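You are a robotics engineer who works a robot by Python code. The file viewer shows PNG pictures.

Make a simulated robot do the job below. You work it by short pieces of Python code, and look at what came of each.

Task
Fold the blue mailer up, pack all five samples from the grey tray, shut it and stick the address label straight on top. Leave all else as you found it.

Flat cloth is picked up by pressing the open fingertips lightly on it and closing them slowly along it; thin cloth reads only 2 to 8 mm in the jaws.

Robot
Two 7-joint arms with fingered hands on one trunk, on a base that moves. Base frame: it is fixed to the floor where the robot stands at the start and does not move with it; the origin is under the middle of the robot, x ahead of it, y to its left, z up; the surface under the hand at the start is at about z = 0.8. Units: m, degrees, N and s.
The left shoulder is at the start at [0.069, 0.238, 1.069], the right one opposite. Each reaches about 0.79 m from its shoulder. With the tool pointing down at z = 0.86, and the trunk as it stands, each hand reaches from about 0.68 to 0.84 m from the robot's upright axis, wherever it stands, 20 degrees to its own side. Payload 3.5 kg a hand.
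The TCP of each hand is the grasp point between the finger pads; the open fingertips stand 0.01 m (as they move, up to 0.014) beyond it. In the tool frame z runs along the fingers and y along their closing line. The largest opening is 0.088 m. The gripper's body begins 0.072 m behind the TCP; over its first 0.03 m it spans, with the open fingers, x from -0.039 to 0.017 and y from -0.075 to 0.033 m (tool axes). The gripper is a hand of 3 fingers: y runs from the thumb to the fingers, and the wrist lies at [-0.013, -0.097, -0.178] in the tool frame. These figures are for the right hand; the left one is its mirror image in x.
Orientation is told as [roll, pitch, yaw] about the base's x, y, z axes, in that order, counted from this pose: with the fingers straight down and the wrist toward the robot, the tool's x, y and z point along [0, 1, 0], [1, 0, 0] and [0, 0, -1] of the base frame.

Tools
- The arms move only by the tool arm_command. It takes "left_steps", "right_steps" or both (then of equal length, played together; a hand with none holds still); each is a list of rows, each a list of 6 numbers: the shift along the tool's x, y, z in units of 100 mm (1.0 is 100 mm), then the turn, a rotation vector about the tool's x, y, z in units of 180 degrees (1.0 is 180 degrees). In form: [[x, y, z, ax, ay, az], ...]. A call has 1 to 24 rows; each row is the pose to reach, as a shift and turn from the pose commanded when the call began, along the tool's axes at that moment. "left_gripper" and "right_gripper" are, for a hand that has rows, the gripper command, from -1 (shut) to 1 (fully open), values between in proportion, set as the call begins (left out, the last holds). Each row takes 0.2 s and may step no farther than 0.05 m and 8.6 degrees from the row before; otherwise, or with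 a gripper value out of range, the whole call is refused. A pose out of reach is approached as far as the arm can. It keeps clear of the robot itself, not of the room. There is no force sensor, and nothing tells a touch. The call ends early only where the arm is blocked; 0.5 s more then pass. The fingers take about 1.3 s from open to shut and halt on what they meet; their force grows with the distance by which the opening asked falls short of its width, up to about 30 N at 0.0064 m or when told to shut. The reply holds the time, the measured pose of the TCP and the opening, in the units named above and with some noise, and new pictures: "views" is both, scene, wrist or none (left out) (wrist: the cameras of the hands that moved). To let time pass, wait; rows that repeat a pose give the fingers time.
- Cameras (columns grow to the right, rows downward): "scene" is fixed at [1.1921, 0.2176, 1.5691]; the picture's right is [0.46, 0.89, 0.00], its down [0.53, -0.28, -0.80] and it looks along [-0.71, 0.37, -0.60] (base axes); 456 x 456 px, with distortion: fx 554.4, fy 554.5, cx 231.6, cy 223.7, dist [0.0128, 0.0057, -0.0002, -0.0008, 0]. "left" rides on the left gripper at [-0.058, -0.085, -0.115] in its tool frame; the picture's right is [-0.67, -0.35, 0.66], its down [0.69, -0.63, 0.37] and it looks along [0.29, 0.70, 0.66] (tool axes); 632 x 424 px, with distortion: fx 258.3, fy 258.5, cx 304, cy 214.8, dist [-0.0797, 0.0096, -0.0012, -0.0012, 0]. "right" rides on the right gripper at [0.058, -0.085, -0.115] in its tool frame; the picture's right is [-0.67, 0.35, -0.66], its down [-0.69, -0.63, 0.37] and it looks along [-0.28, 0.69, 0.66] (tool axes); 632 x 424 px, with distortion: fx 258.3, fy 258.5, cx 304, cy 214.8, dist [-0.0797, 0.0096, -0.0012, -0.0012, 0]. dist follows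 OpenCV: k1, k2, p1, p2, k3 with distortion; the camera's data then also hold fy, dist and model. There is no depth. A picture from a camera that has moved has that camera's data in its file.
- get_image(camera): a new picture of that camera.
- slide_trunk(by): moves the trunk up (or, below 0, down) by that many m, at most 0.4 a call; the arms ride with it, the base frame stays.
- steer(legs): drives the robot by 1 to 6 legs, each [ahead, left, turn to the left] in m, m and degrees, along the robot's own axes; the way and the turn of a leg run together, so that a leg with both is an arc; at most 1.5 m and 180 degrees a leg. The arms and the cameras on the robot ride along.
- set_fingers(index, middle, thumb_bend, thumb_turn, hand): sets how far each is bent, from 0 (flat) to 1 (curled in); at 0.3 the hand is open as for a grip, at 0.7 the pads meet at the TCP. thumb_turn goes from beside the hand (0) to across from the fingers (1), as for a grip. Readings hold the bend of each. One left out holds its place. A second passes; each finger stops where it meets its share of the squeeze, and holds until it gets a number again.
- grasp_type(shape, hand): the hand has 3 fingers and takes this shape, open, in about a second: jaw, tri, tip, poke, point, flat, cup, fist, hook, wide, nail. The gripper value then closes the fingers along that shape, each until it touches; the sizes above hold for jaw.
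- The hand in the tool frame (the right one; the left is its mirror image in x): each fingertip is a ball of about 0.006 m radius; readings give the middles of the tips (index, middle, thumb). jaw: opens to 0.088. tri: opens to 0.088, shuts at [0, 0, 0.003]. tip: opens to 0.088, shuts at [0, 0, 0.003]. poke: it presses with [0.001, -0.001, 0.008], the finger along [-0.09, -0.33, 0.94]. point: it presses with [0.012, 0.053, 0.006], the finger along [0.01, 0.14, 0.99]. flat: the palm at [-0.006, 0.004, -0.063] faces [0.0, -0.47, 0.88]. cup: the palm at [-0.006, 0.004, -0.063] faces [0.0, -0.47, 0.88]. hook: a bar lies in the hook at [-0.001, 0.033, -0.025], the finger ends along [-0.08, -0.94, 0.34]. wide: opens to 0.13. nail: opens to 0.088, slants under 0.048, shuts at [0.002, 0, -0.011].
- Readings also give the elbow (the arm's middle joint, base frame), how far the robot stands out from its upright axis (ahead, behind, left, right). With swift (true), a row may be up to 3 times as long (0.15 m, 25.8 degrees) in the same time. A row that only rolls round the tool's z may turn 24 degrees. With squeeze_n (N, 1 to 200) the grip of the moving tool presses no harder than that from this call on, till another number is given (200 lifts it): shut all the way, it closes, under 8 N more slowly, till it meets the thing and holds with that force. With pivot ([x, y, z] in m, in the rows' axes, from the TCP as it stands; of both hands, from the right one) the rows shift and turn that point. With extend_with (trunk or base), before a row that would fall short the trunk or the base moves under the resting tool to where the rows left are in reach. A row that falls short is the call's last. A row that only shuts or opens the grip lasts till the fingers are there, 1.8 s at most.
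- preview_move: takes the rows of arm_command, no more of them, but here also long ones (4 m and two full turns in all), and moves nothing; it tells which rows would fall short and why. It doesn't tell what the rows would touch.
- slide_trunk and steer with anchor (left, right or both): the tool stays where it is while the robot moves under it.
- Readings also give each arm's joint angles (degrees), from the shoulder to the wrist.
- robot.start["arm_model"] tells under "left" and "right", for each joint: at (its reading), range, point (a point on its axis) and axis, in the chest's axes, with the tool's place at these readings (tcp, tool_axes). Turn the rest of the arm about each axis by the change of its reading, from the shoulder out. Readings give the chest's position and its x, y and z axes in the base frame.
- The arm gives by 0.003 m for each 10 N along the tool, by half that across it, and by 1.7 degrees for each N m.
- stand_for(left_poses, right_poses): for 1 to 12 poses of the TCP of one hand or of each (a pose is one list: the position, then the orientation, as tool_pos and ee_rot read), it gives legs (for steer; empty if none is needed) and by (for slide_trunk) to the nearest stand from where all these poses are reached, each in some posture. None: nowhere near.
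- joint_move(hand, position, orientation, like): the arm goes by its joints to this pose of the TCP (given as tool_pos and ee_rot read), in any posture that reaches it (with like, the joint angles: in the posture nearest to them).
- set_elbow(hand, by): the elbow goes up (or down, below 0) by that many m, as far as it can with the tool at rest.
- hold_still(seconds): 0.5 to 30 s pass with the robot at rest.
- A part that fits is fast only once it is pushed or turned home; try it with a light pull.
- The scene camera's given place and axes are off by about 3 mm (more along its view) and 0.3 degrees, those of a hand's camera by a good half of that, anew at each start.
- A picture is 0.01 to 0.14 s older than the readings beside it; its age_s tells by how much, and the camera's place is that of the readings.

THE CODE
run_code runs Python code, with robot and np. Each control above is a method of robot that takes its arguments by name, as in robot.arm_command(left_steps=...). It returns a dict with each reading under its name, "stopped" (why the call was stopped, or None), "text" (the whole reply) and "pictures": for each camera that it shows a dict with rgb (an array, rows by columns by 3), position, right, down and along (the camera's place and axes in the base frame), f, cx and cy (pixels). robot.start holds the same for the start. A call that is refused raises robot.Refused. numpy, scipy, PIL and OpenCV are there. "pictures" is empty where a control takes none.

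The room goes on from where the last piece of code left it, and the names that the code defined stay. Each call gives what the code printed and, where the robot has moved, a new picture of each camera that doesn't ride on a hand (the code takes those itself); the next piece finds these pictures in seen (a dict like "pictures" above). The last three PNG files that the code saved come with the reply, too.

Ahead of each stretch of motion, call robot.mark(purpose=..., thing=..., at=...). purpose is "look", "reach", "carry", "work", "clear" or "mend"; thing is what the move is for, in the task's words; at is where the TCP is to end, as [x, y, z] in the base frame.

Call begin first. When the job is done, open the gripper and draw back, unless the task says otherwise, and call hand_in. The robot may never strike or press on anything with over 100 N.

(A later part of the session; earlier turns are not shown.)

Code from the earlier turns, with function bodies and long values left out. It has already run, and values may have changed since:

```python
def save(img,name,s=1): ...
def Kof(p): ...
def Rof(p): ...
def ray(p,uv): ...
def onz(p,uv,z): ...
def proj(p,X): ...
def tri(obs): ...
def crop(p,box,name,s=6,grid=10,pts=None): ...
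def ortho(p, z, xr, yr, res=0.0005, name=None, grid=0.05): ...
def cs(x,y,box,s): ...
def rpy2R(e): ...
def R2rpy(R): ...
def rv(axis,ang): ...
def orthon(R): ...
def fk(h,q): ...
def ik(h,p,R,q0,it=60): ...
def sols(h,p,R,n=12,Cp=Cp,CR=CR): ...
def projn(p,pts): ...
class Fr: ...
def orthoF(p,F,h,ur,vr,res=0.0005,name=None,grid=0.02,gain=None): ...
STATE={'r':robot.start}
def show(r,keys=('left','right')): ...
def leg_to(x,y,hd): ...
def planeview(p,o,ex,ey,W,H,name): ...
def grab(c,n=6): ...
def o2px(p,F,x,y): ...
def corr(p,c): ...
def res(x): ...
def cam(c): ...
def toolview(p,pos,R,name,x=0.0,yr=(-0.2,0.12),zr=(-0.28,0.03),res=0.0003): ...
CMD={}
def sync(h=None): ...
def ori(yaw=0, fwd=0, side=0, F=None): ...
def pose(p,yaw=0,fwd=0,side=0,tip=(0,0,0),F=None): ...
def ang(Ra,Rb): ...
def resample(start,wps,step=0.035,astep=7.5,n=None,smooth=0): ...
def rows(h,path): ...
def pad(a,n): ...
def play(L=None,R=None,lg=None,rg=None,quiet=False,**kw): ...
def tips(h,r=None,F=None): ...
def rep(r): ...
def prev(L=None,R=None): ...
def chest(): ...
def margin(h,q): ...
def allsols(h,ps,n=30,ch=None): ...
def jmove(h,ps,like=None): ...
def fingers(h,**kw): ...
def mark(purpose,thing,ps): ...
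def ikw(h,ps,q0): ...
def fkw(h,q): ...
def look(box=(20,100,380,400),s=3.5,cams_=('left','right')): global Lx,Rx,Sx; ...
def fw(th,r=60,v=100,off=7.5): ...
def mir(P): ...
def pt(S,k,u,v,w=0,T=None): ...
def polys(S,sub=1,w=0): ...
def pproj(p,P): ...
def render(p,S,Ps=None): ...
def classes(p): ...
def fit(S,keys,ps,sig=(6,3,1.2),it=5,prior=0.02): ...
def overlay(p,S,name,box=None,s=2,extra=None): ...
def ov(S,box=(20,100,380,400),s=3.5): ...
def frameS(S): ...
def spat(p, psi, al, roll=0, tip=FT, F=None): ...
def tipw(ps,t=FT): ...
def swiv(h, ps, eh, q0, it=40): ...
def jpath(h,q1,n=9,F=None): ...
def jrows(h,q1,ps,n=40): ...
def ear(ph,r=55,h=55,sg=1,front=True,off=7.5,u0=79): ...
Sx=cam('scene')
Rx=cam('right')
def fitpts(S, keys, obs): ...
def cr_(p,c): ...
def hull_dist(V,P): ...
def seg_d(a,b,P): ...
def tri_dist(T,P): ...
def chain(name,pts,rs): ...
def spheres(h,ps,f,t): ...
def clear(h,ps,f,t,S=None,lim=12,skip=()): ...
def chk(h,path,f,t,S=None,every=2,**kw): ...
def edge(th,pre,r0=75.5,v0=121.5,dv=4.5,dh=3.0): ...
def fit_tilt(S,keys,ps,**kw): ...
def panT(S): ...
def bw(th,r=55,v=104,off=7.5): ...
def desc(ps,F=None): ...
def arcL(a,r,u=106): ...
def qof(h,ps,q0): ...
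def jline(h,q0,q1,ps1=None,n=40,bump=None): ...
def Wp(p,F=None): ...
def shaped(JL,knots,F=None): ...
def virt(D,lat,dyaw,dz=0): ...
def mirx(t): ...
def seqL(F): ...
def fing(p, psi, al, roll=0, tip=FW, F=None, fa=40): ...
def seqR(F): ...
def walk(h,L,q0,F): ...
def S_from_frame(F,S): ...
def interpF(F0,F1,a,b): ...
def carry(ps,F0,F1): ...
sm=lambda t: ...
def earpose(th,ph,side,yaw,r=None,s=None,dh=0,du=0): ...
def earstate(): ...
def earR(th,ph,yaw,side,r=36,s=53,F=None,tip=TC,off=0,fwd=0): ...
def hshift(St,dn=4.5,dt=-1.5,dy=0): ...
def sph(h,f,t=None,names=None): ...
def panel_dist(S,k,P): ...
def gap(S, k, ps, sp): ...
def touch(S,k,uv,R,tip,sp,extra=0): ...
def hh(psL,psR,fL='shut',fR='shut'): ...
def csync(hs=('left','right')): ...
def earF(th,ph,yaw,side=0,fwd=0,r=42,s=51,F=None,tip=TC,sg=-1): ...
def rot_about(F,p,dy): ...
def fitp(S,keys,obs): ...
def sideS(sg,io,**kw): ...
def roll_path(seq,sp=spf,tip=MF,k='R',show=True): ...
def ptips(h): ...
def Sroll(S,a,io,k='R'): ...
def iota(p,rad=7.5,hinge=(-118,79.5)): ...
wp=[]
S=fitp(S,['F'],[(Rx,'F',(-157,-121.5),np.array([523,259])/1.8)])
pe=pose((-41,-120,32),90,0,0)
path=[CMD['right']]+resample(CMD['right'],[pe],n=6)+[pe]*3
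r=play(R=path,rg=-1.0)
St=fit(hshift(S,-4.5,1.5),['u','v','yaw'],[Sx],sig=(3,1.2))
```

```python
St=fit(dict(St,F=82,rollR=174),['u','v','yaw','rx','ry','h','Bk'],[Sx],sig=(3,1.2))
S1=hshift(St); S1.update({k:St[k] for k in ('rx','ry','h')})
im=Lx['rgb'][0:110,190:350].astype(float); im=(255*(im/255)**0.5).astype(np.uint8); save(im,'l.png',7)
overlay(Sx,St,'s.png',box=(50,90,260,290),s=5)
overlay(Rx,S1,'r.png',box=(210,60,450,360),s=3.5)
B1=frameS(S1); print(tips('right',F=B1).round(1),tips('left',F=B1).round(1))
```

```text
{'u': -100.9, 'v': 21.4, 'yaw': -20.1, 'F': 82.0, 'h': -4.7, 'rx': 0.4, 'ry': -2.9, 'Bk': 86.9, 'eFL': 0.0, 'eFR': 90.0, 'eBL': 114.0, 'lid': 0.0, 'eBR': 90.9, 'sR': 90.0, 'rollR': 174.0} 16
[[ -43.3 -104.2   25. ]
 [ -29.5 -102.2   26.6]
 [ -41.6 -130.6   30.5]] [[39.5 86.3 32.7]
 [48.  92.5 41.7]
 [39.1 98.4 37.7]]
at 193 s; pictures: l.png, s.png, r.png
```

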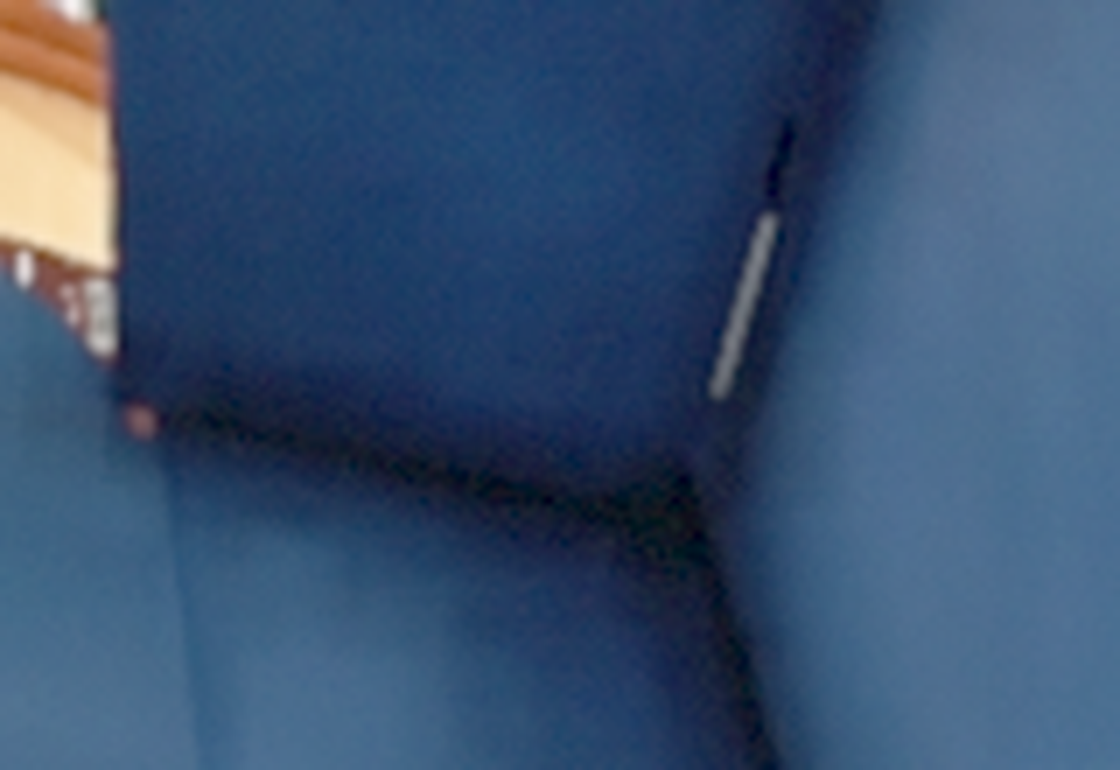

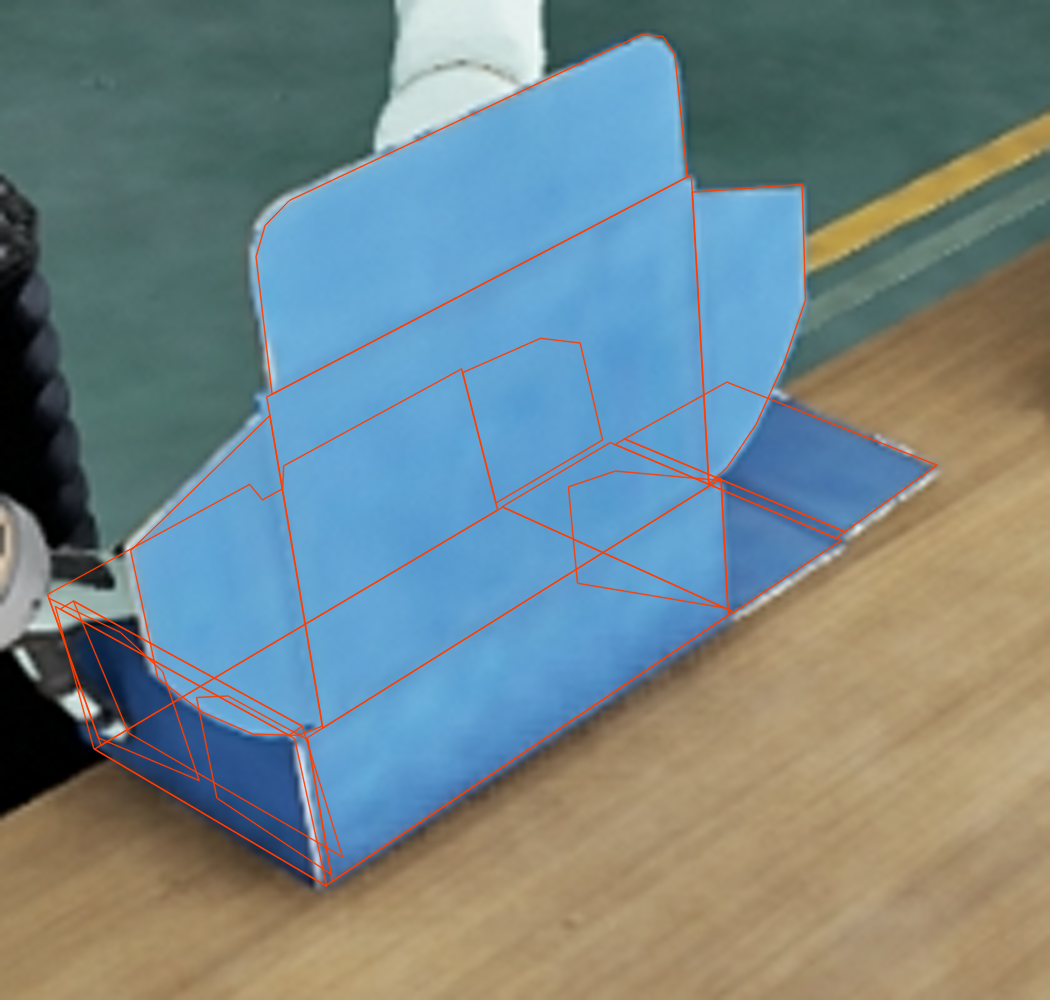

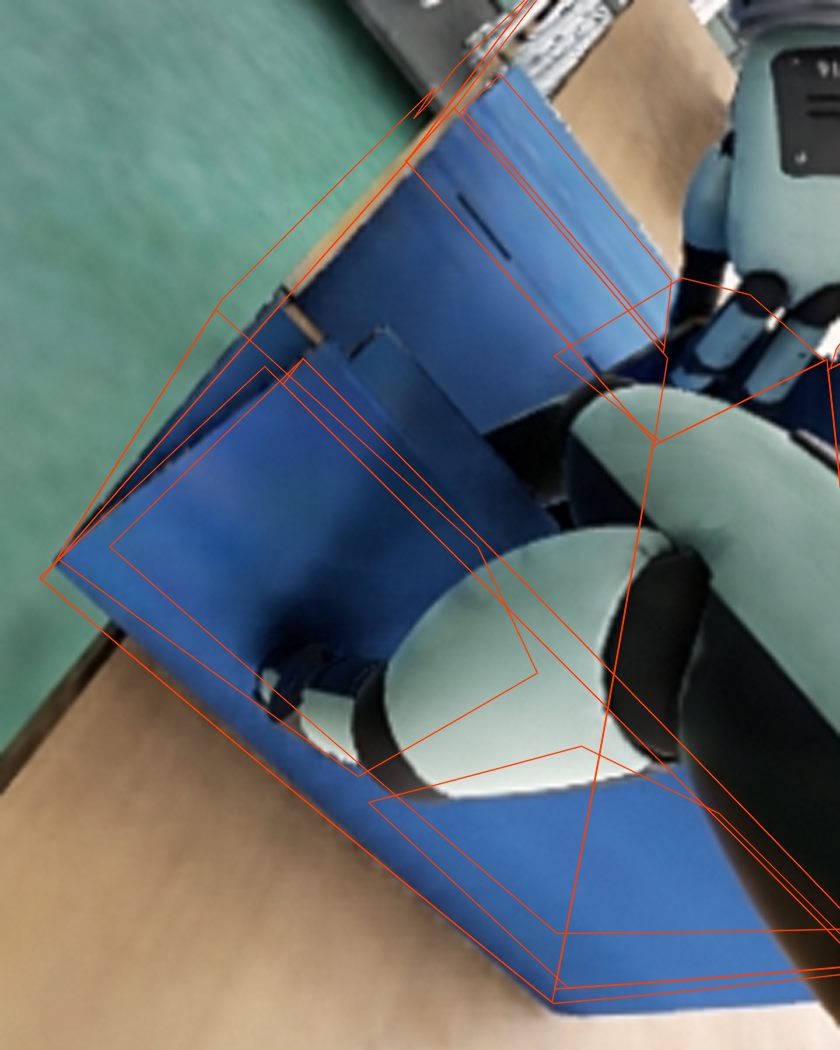

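```python
PC=np.array([0,0.020,0.002])
print(tipw(CMD['right'],PC))
p1=pose((-41,-113,30),90,0,0,tip=PC); p2=pose((-41,-116,30),90,8,0,tip=PC)
path=resample(CMD['right'],[p1],n=3)+resample(p1,[p2],n=3)+[p2]
mark('work','press the right inner wall of the blue mailer out against the ears',p2)
r=play(R=path,rg=-1.0)
look(box=(30,100,330,380),s=3.5,cams_=('right',))
im=Lx['rgb'][0:110,190:350].astype(float); im=(255*(im/255)**0.5).astype(np.uint8); save(im,'l.png',7)
print(r['right_fingertips'])
```

```text
[ -41. -100.   30.]
t 195.0 stopped None base [-0.407, 0.2395, 20.8] chest [-0.3644, 0.253, 1.0691]
  left tcp [ 35.  101.9  38.1] err [-2.   1.   6.2] 0.3 w 0.0 bend [0.71, 0.72, 0.69, 1.0] q [121, 42, -130, 89, 34, -23, 68] elb [-253.  300.  379.]
      tips [[34.0, 98.2, 32.1], [42.6, 103.5, 41.5], [33.2, 109.1, 37.0]]
  right tcp [ -41.  -132.2   29.1] err [ 0.   3.9 -0.1] 0.9 w 0.018 bend [0.47, 0.46, 0.7, 1.0] q [81, 49, -63, 64, 144, -79, -48] elb [-288. -369.  222.]
      tips [[-44.6, -100.5, 28.6], [-31.5, -99.9, 28.7], [-40.6, -124.6, 30.2]]
[[0.0037, 0.0314, 0.0044], [-0.0094, 0.032, 0.0044], [-0.0003, 0.0077, -0.0002]]
at 195 s; pictures: scene, r.png, s.png, l.png
```

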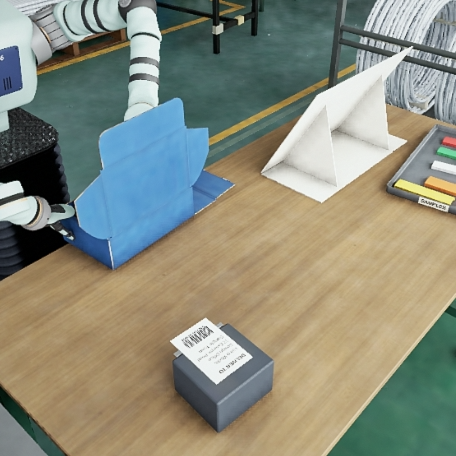

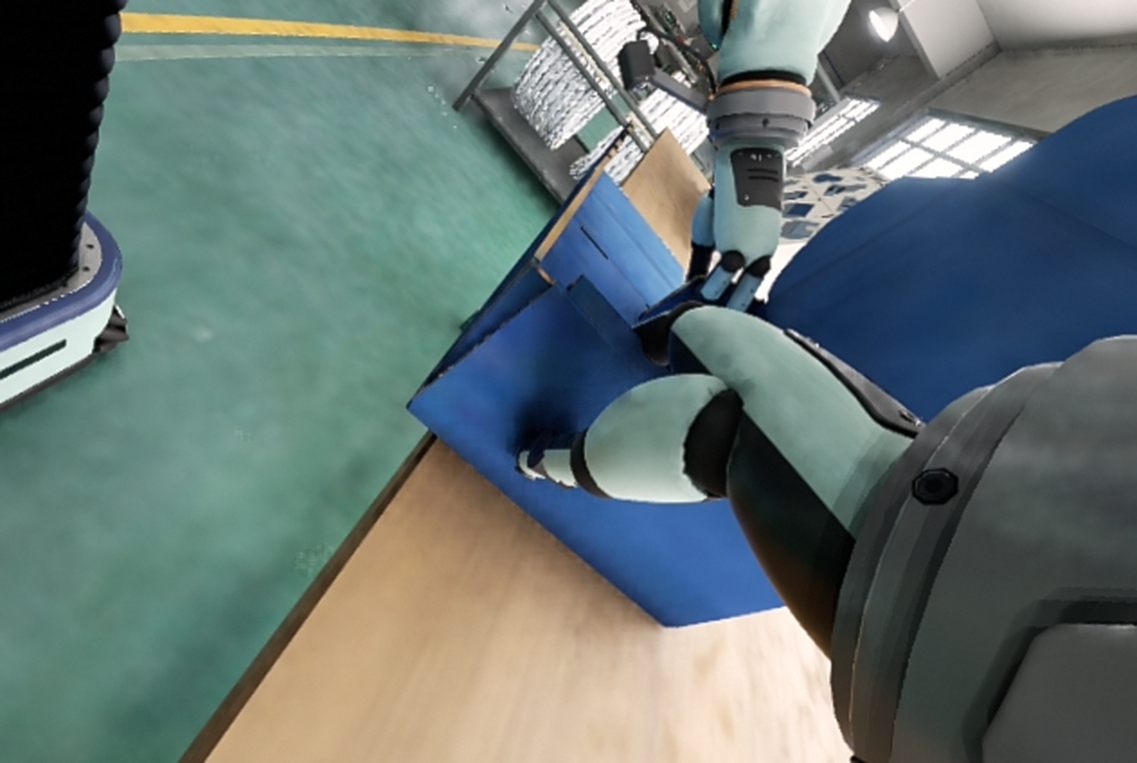

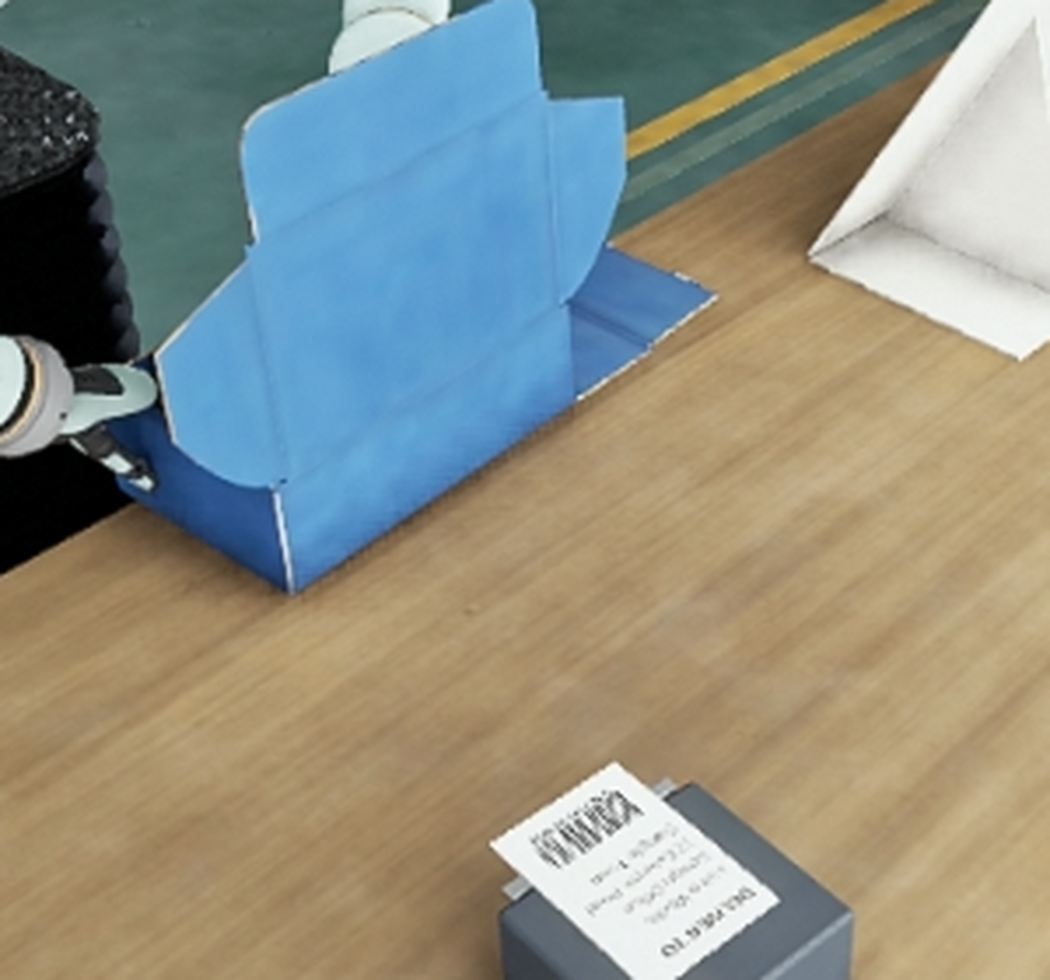

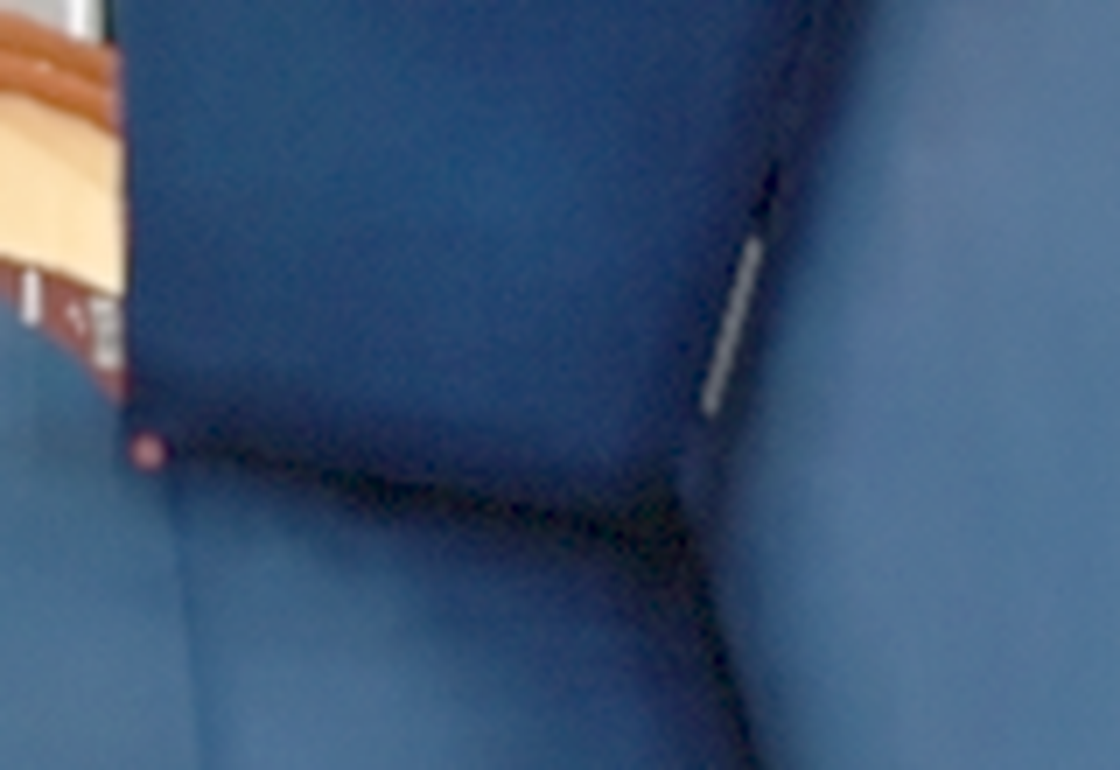

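```python
p3=pose((-41,-113,30),90,15,0,tip=PC)
path=resample(CMD['right'],[p3],n=3)+[p3]
mark('work','press the right inner wall of the blue mailer out against the ears',p3)
r=play(R=path,rg=-1.0)
look(box=(30,100,330,380),s=3.5,cams_=())
im=Lx['rgb'][0:110,190:350].astype(float); im=(255*(im/255)**0.5).astype(np.uint8); save(im,'l.png',7)
im=Rx['rgb'][110:290,210:400].astype(float); im=(255*(im/255)**0.7).astype(np.uint8); save(im,'r.png',5.5)
print(r['right_fingertips'])
```

```text
t 196.3 stopped None base [-0.407, 0.2395, 20.8] chest [-0.3656, 0.2526, 1.0681]
  left tcp [ 33.8 101.8  39.6] err [-3.3  0.9  7.7] 0.4 w 0.0 bend [0.7, 0.71, 0.69, 1.0] q [121, 42, -130, 89, 34, -23, 68] elb [-253.  295.  375.]
      tips [[32.7, 98.0, 33.6], [41.2, 101.5, 42.1], [32.5, 108.7, 38.6]]
  right tcp [ -39.4 -130.    30.4] err [1.6 2.8 3.6] 2.2 w 0.017 bend [0.48, 0.47, 0.32, 1.0] q [76, 47, -55, 63, 145, -81, -50] elb [-297. -373.  199.]
      tips [[-43.7, -100.3, 33.3], [-29.8, -97.9, 33.2], [-39.2, -125.1, 30.2]]
[[0.0045, 0.0296, 0.0038], [-0.0094, 0.032, 0.0044], [-0.0002, 0.0048, 0.0013]]
at 196 s; pictures: scene, s.png, l.png, r.png
```

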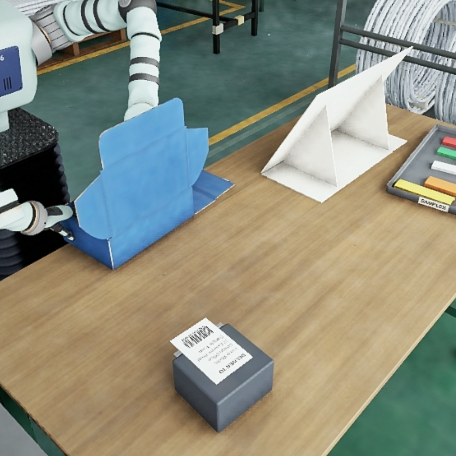

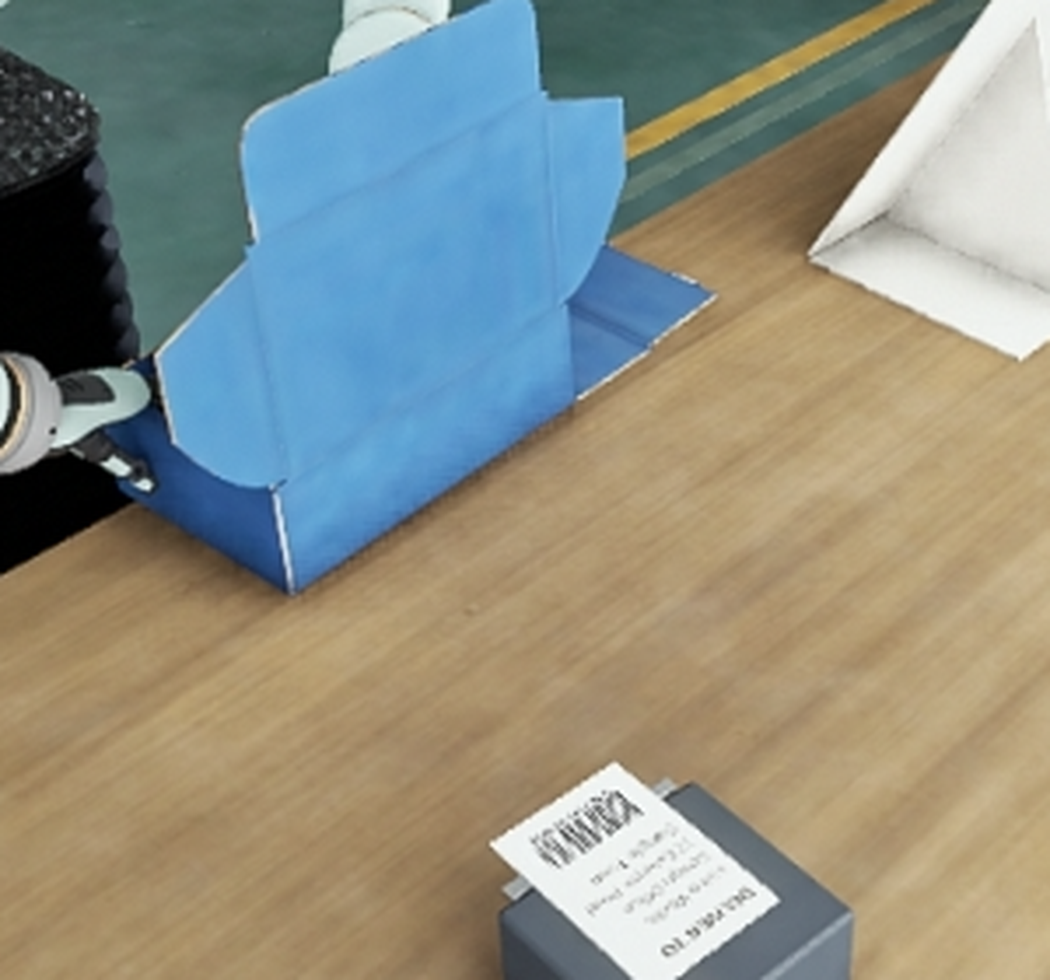

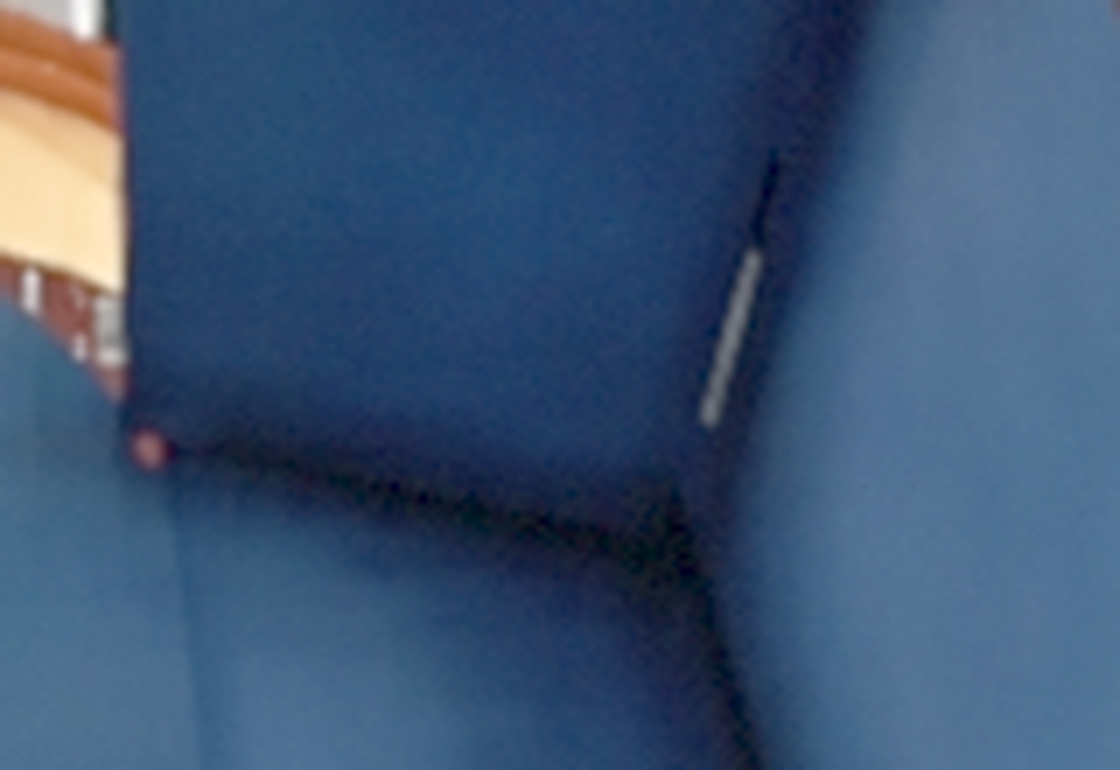

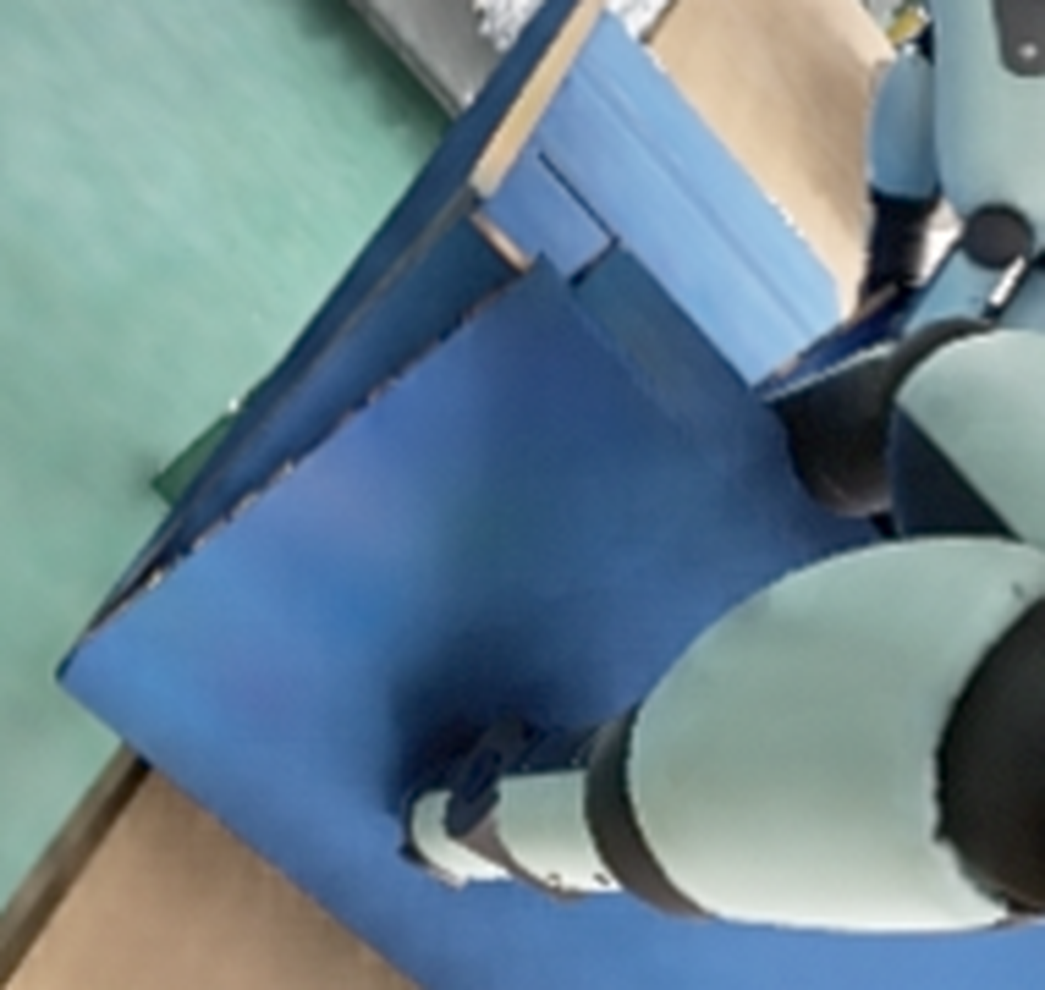

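```python
St=dict(St,rx=0,ry=0,h=0,Bk=89.5,F=83)
St=fit(St,['u','v','yaw','Bk'],[Sx],sig=(3,1.2))
S=hshift(St); B=frameS(S)
print(tips('right').round(1),tips('left').round(1))
def px7(p): return ((pproj(Lx,B.w(np.array(p)/1000)[None])[0]-[190,0]+.5)*7).round()
for nm,p in [('corner top',(78,-122,77)),('corner bot',(77.5,-116.5,3)),('Bk hinge v-60',(77.5,-60,3)),('Bk hinge v0',(77.5,0,3)),('lid crease v-60',(77.5,-60,78.5))]: print(nm,px7(p))
for v in (-116.5,-112,-108,-104): print(v,px7((58,v,4.5)),px7((27,v,4.5)),px7((73,v,6)))
acc=np.mean([cam('left')['rgb'][0:110,190:350].astype(float) for _ in range(8)],axis=0)
g=acc.sum(2); g=np.clip((g-10)/130,0,1)**0.7*255
save(np.repeat(g[...,None],3,2).astype(np.uint8),'l.png',7)
```

```text
{'u': -102.3, 'v': 11.7, 'yaw': -18.7, 'F': 83.0, 'h': 0.0, 'rx': 0.0, 'ry': 0.0, 'Bk': 90.0, 'eFL': 0.0, 'eFR': 90.0, 'eBL': 114.0, 'lid': 0.0, 'eBR': 90.9, 'sR': 90.0, 'rollR': 174.0} 15
[[ -46.3 -102.5   33.3]
 [ -32.3 -100.5   33.2]
 [ -42.5 -127.4   30.2]] [[ 35.7  93.6  33.6]
 [ 44.3  96.8  42.1]
 [ 35.8 104.2  38.6]]
corner top [167. 457.]
corner bot [673. 526.]
Bk hinge v-60 [751. 800.]
Bk hinge v0 [ 850. 1155.]
lid crease v-60 [190. 776.]
-116.5 [694. 410.] [751. 198.] [661. 498.]
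-112 [701. 430.] [759. 218.] [667. 518.]
-108 [706. 448.] [765. 236.] [672. 536.]
-104 [712. 467.] [772. 255.] [677. 555.]
at 196 s; pictures: l.png
```

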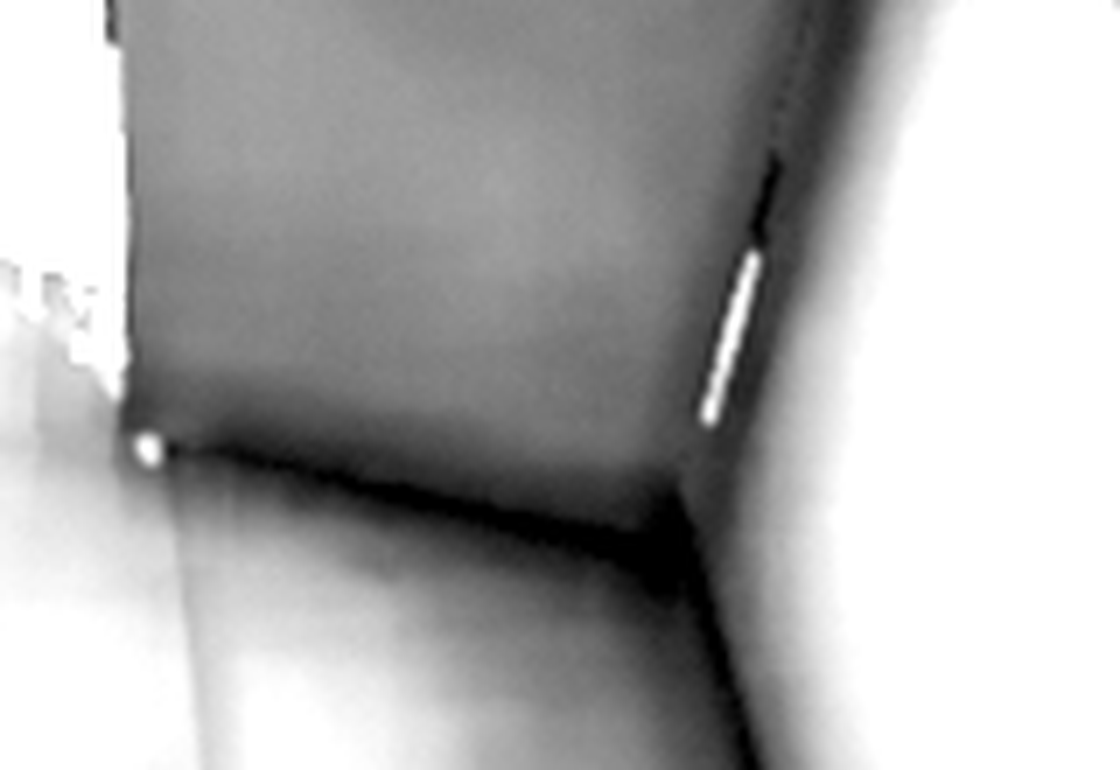

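```python
p4=pose((-40,-120,25),90,-7,0)
print(desc(CMD['right']))
path=[CMD['right']]+resample(CMD['right'],[pose((-40,-126,29),90,2,0),p4],n=5)
print(clear('right',p4,'shut','shut',Sroll(S,65,175),lim=8))
mark('mend','centre the pinch on the right side wall of the blue mailer',p4)
r=play(R=path,rg=0.2)
look(box=(30,100,330,380),s=3.5,cams_=())
im=Lx['rgb'][0:110,190:350].astype(float); im=(255*(im/255)**0.5).astype(np.uint8); save(im,'l.png',7)
im=Rx['rgb'][110:290,210:400].astype(float); im=(255*(im/255)**0.7).astype(np.uint8); save(im,'r.png',5.5)
print(r['right_fingertips'])
```

```text
([-44.0, -135.0, 27.0], [[-1.0, 0.03, 0.0], [0.03, 0.97, 0.26], [0.01, 0.26, -0.97]])
eFR:mid 5,midtip 0,idxtip 0,th 0,thtip -2 | sR:midtip 3,idxtip 3,th -4,thtip -5 | rR:th -3 | iR:mid -2,midtip -6,idx 3,idxtip -6,th 2,thtip 6
t 203.5 stopped None base [-0.407, 0.2395, 20.8] chest [-0.3623, 0.2526, 1.0691]
  left tcp [39.9 96.3 37.5] err [-0.2 -0.1  5.6] 0.4 w 0.0 bend [0.71, 0.71, 0.69, 1.0] q [121, 42, -130, 89, 34, -23, 68] elb [-242.  304.  375.]
      tips [[39.4, 92.9, 32.7], [49.9, 97.3, 42.0], [40.1, 102.7, 38.7]]
  right tcp [ -39.6 -120.2   22.1] err [ 0.4 -0.2 -2.9] 0.9 w 0.0299 bend [0.52, 0.54, 0.61, 1.0] q [86, 44, -65, 64, 133, -84, -37] elb [-283. -332.  231.]
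      tips [[-44.3, -97.0, 14.9], [-30.5, -96.6, 17.5], [-41.4, -130.9, 23.3]]
[[0.0047, 0.0239, 0.0047], [-0.0091, 0.024, 0.0021], [0.0019, -0.0108, -0.0001]]
at 204 s; pictures: scene, s.png, l.png, r.png
```

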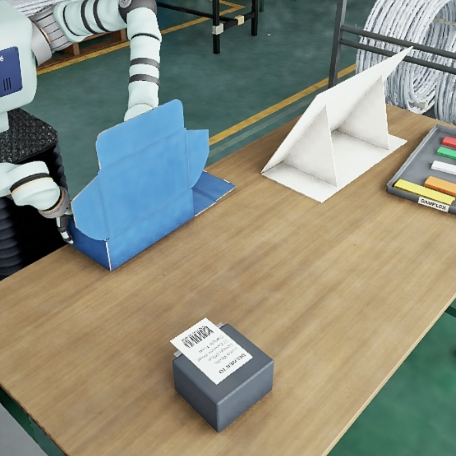

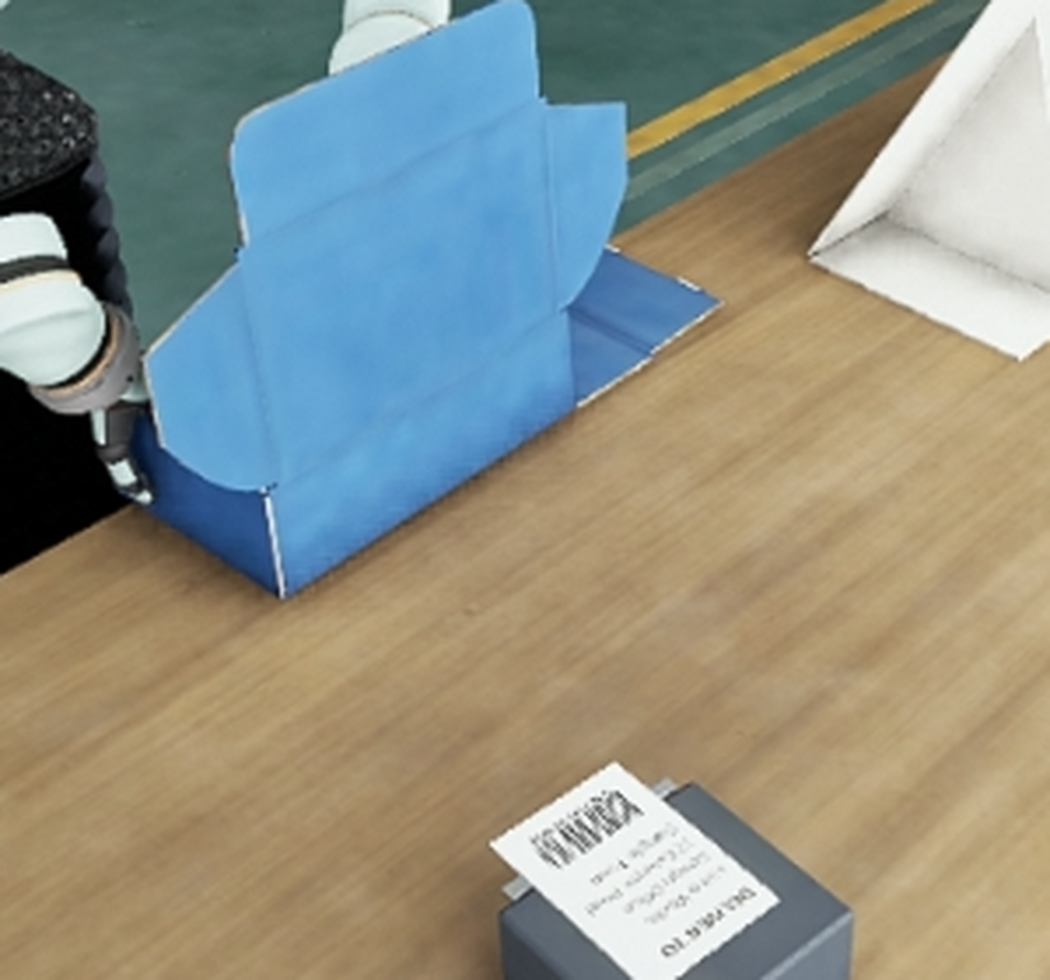

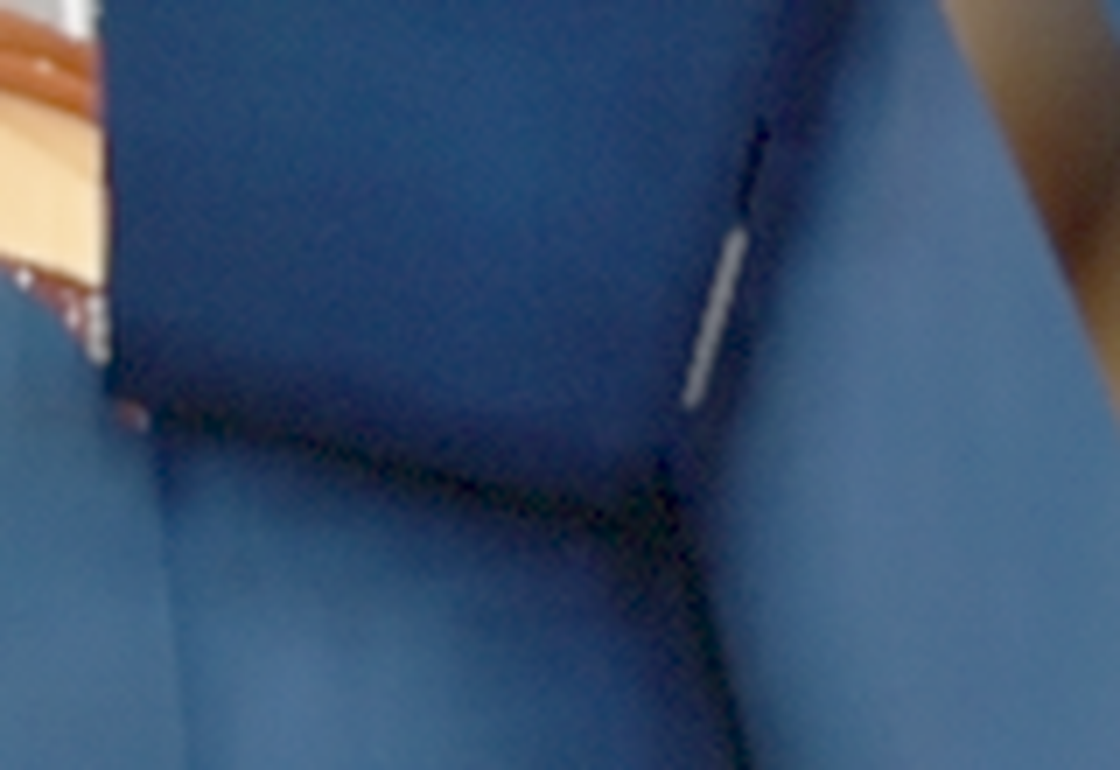

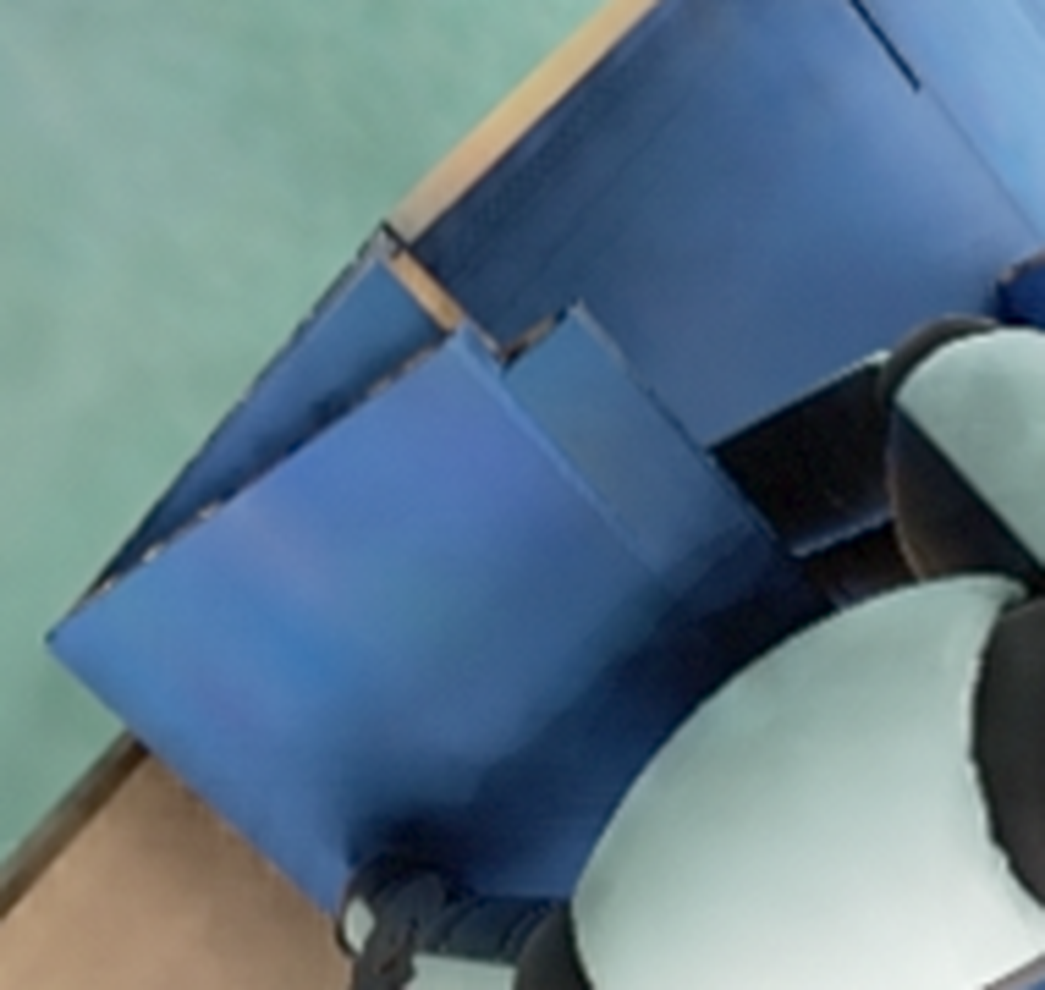

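```python
St=fit(St,['u','v','yaw','Bk'],[Sx],sig=(3,1.2))
S=hshift(St); B=frameS(S)
P=ptips('right'); print((B.l(P)*1000).round(1)); print(((P-CMD['right'][0])@CMD['right'][1]*1000).round(1)); print(desc(CMD['right']))
print(tips('right').round(1))
look(box=(30,100,330,380),s=3.5,cams_=('right',))
overlay(Rx,Sroll(dict(S,F=84),62,174),'l.png',box=(210,110,400,290),s=5.5,extra=P)
```

```text
{'u': -102.2, 'v': 8.3, 'yaw': -20.1, 'F': 83.0, 'h': 0.0, 'rx': 0.0, 'ry': 0.0, 'Bk': 90.0, 'eFL': 0.0, 'eFR': 90.0, 'eBL': 114.0, 'lid': 0.0, 'eBR': 90.9, 'sR': 90.0, 'rollR': 174.0} 16
[[ -43.7  -94.8   17. ]
 [ -30.3  -93.9   21. ]
 [ -39.8 -126.8   25. ]]
[[ 4.8 24.   5.1]
 [-8.6 24.   1.1]
 [ 1.7 -8.8  1.1]]
([-38.0, -118.0, 25.0], [[-1.0, -0.03, 0.0], [-0.02, 0.99, -0.12], [0.0, -0.12, -0.99]])
[[ -43.2  -94.9   14.9]
 [ -29.4  -94.2   17.5]
 [ -39.5 -128.8   23.3]]
at 204 s; pictures: scene, r.png, s.png, l.png
```

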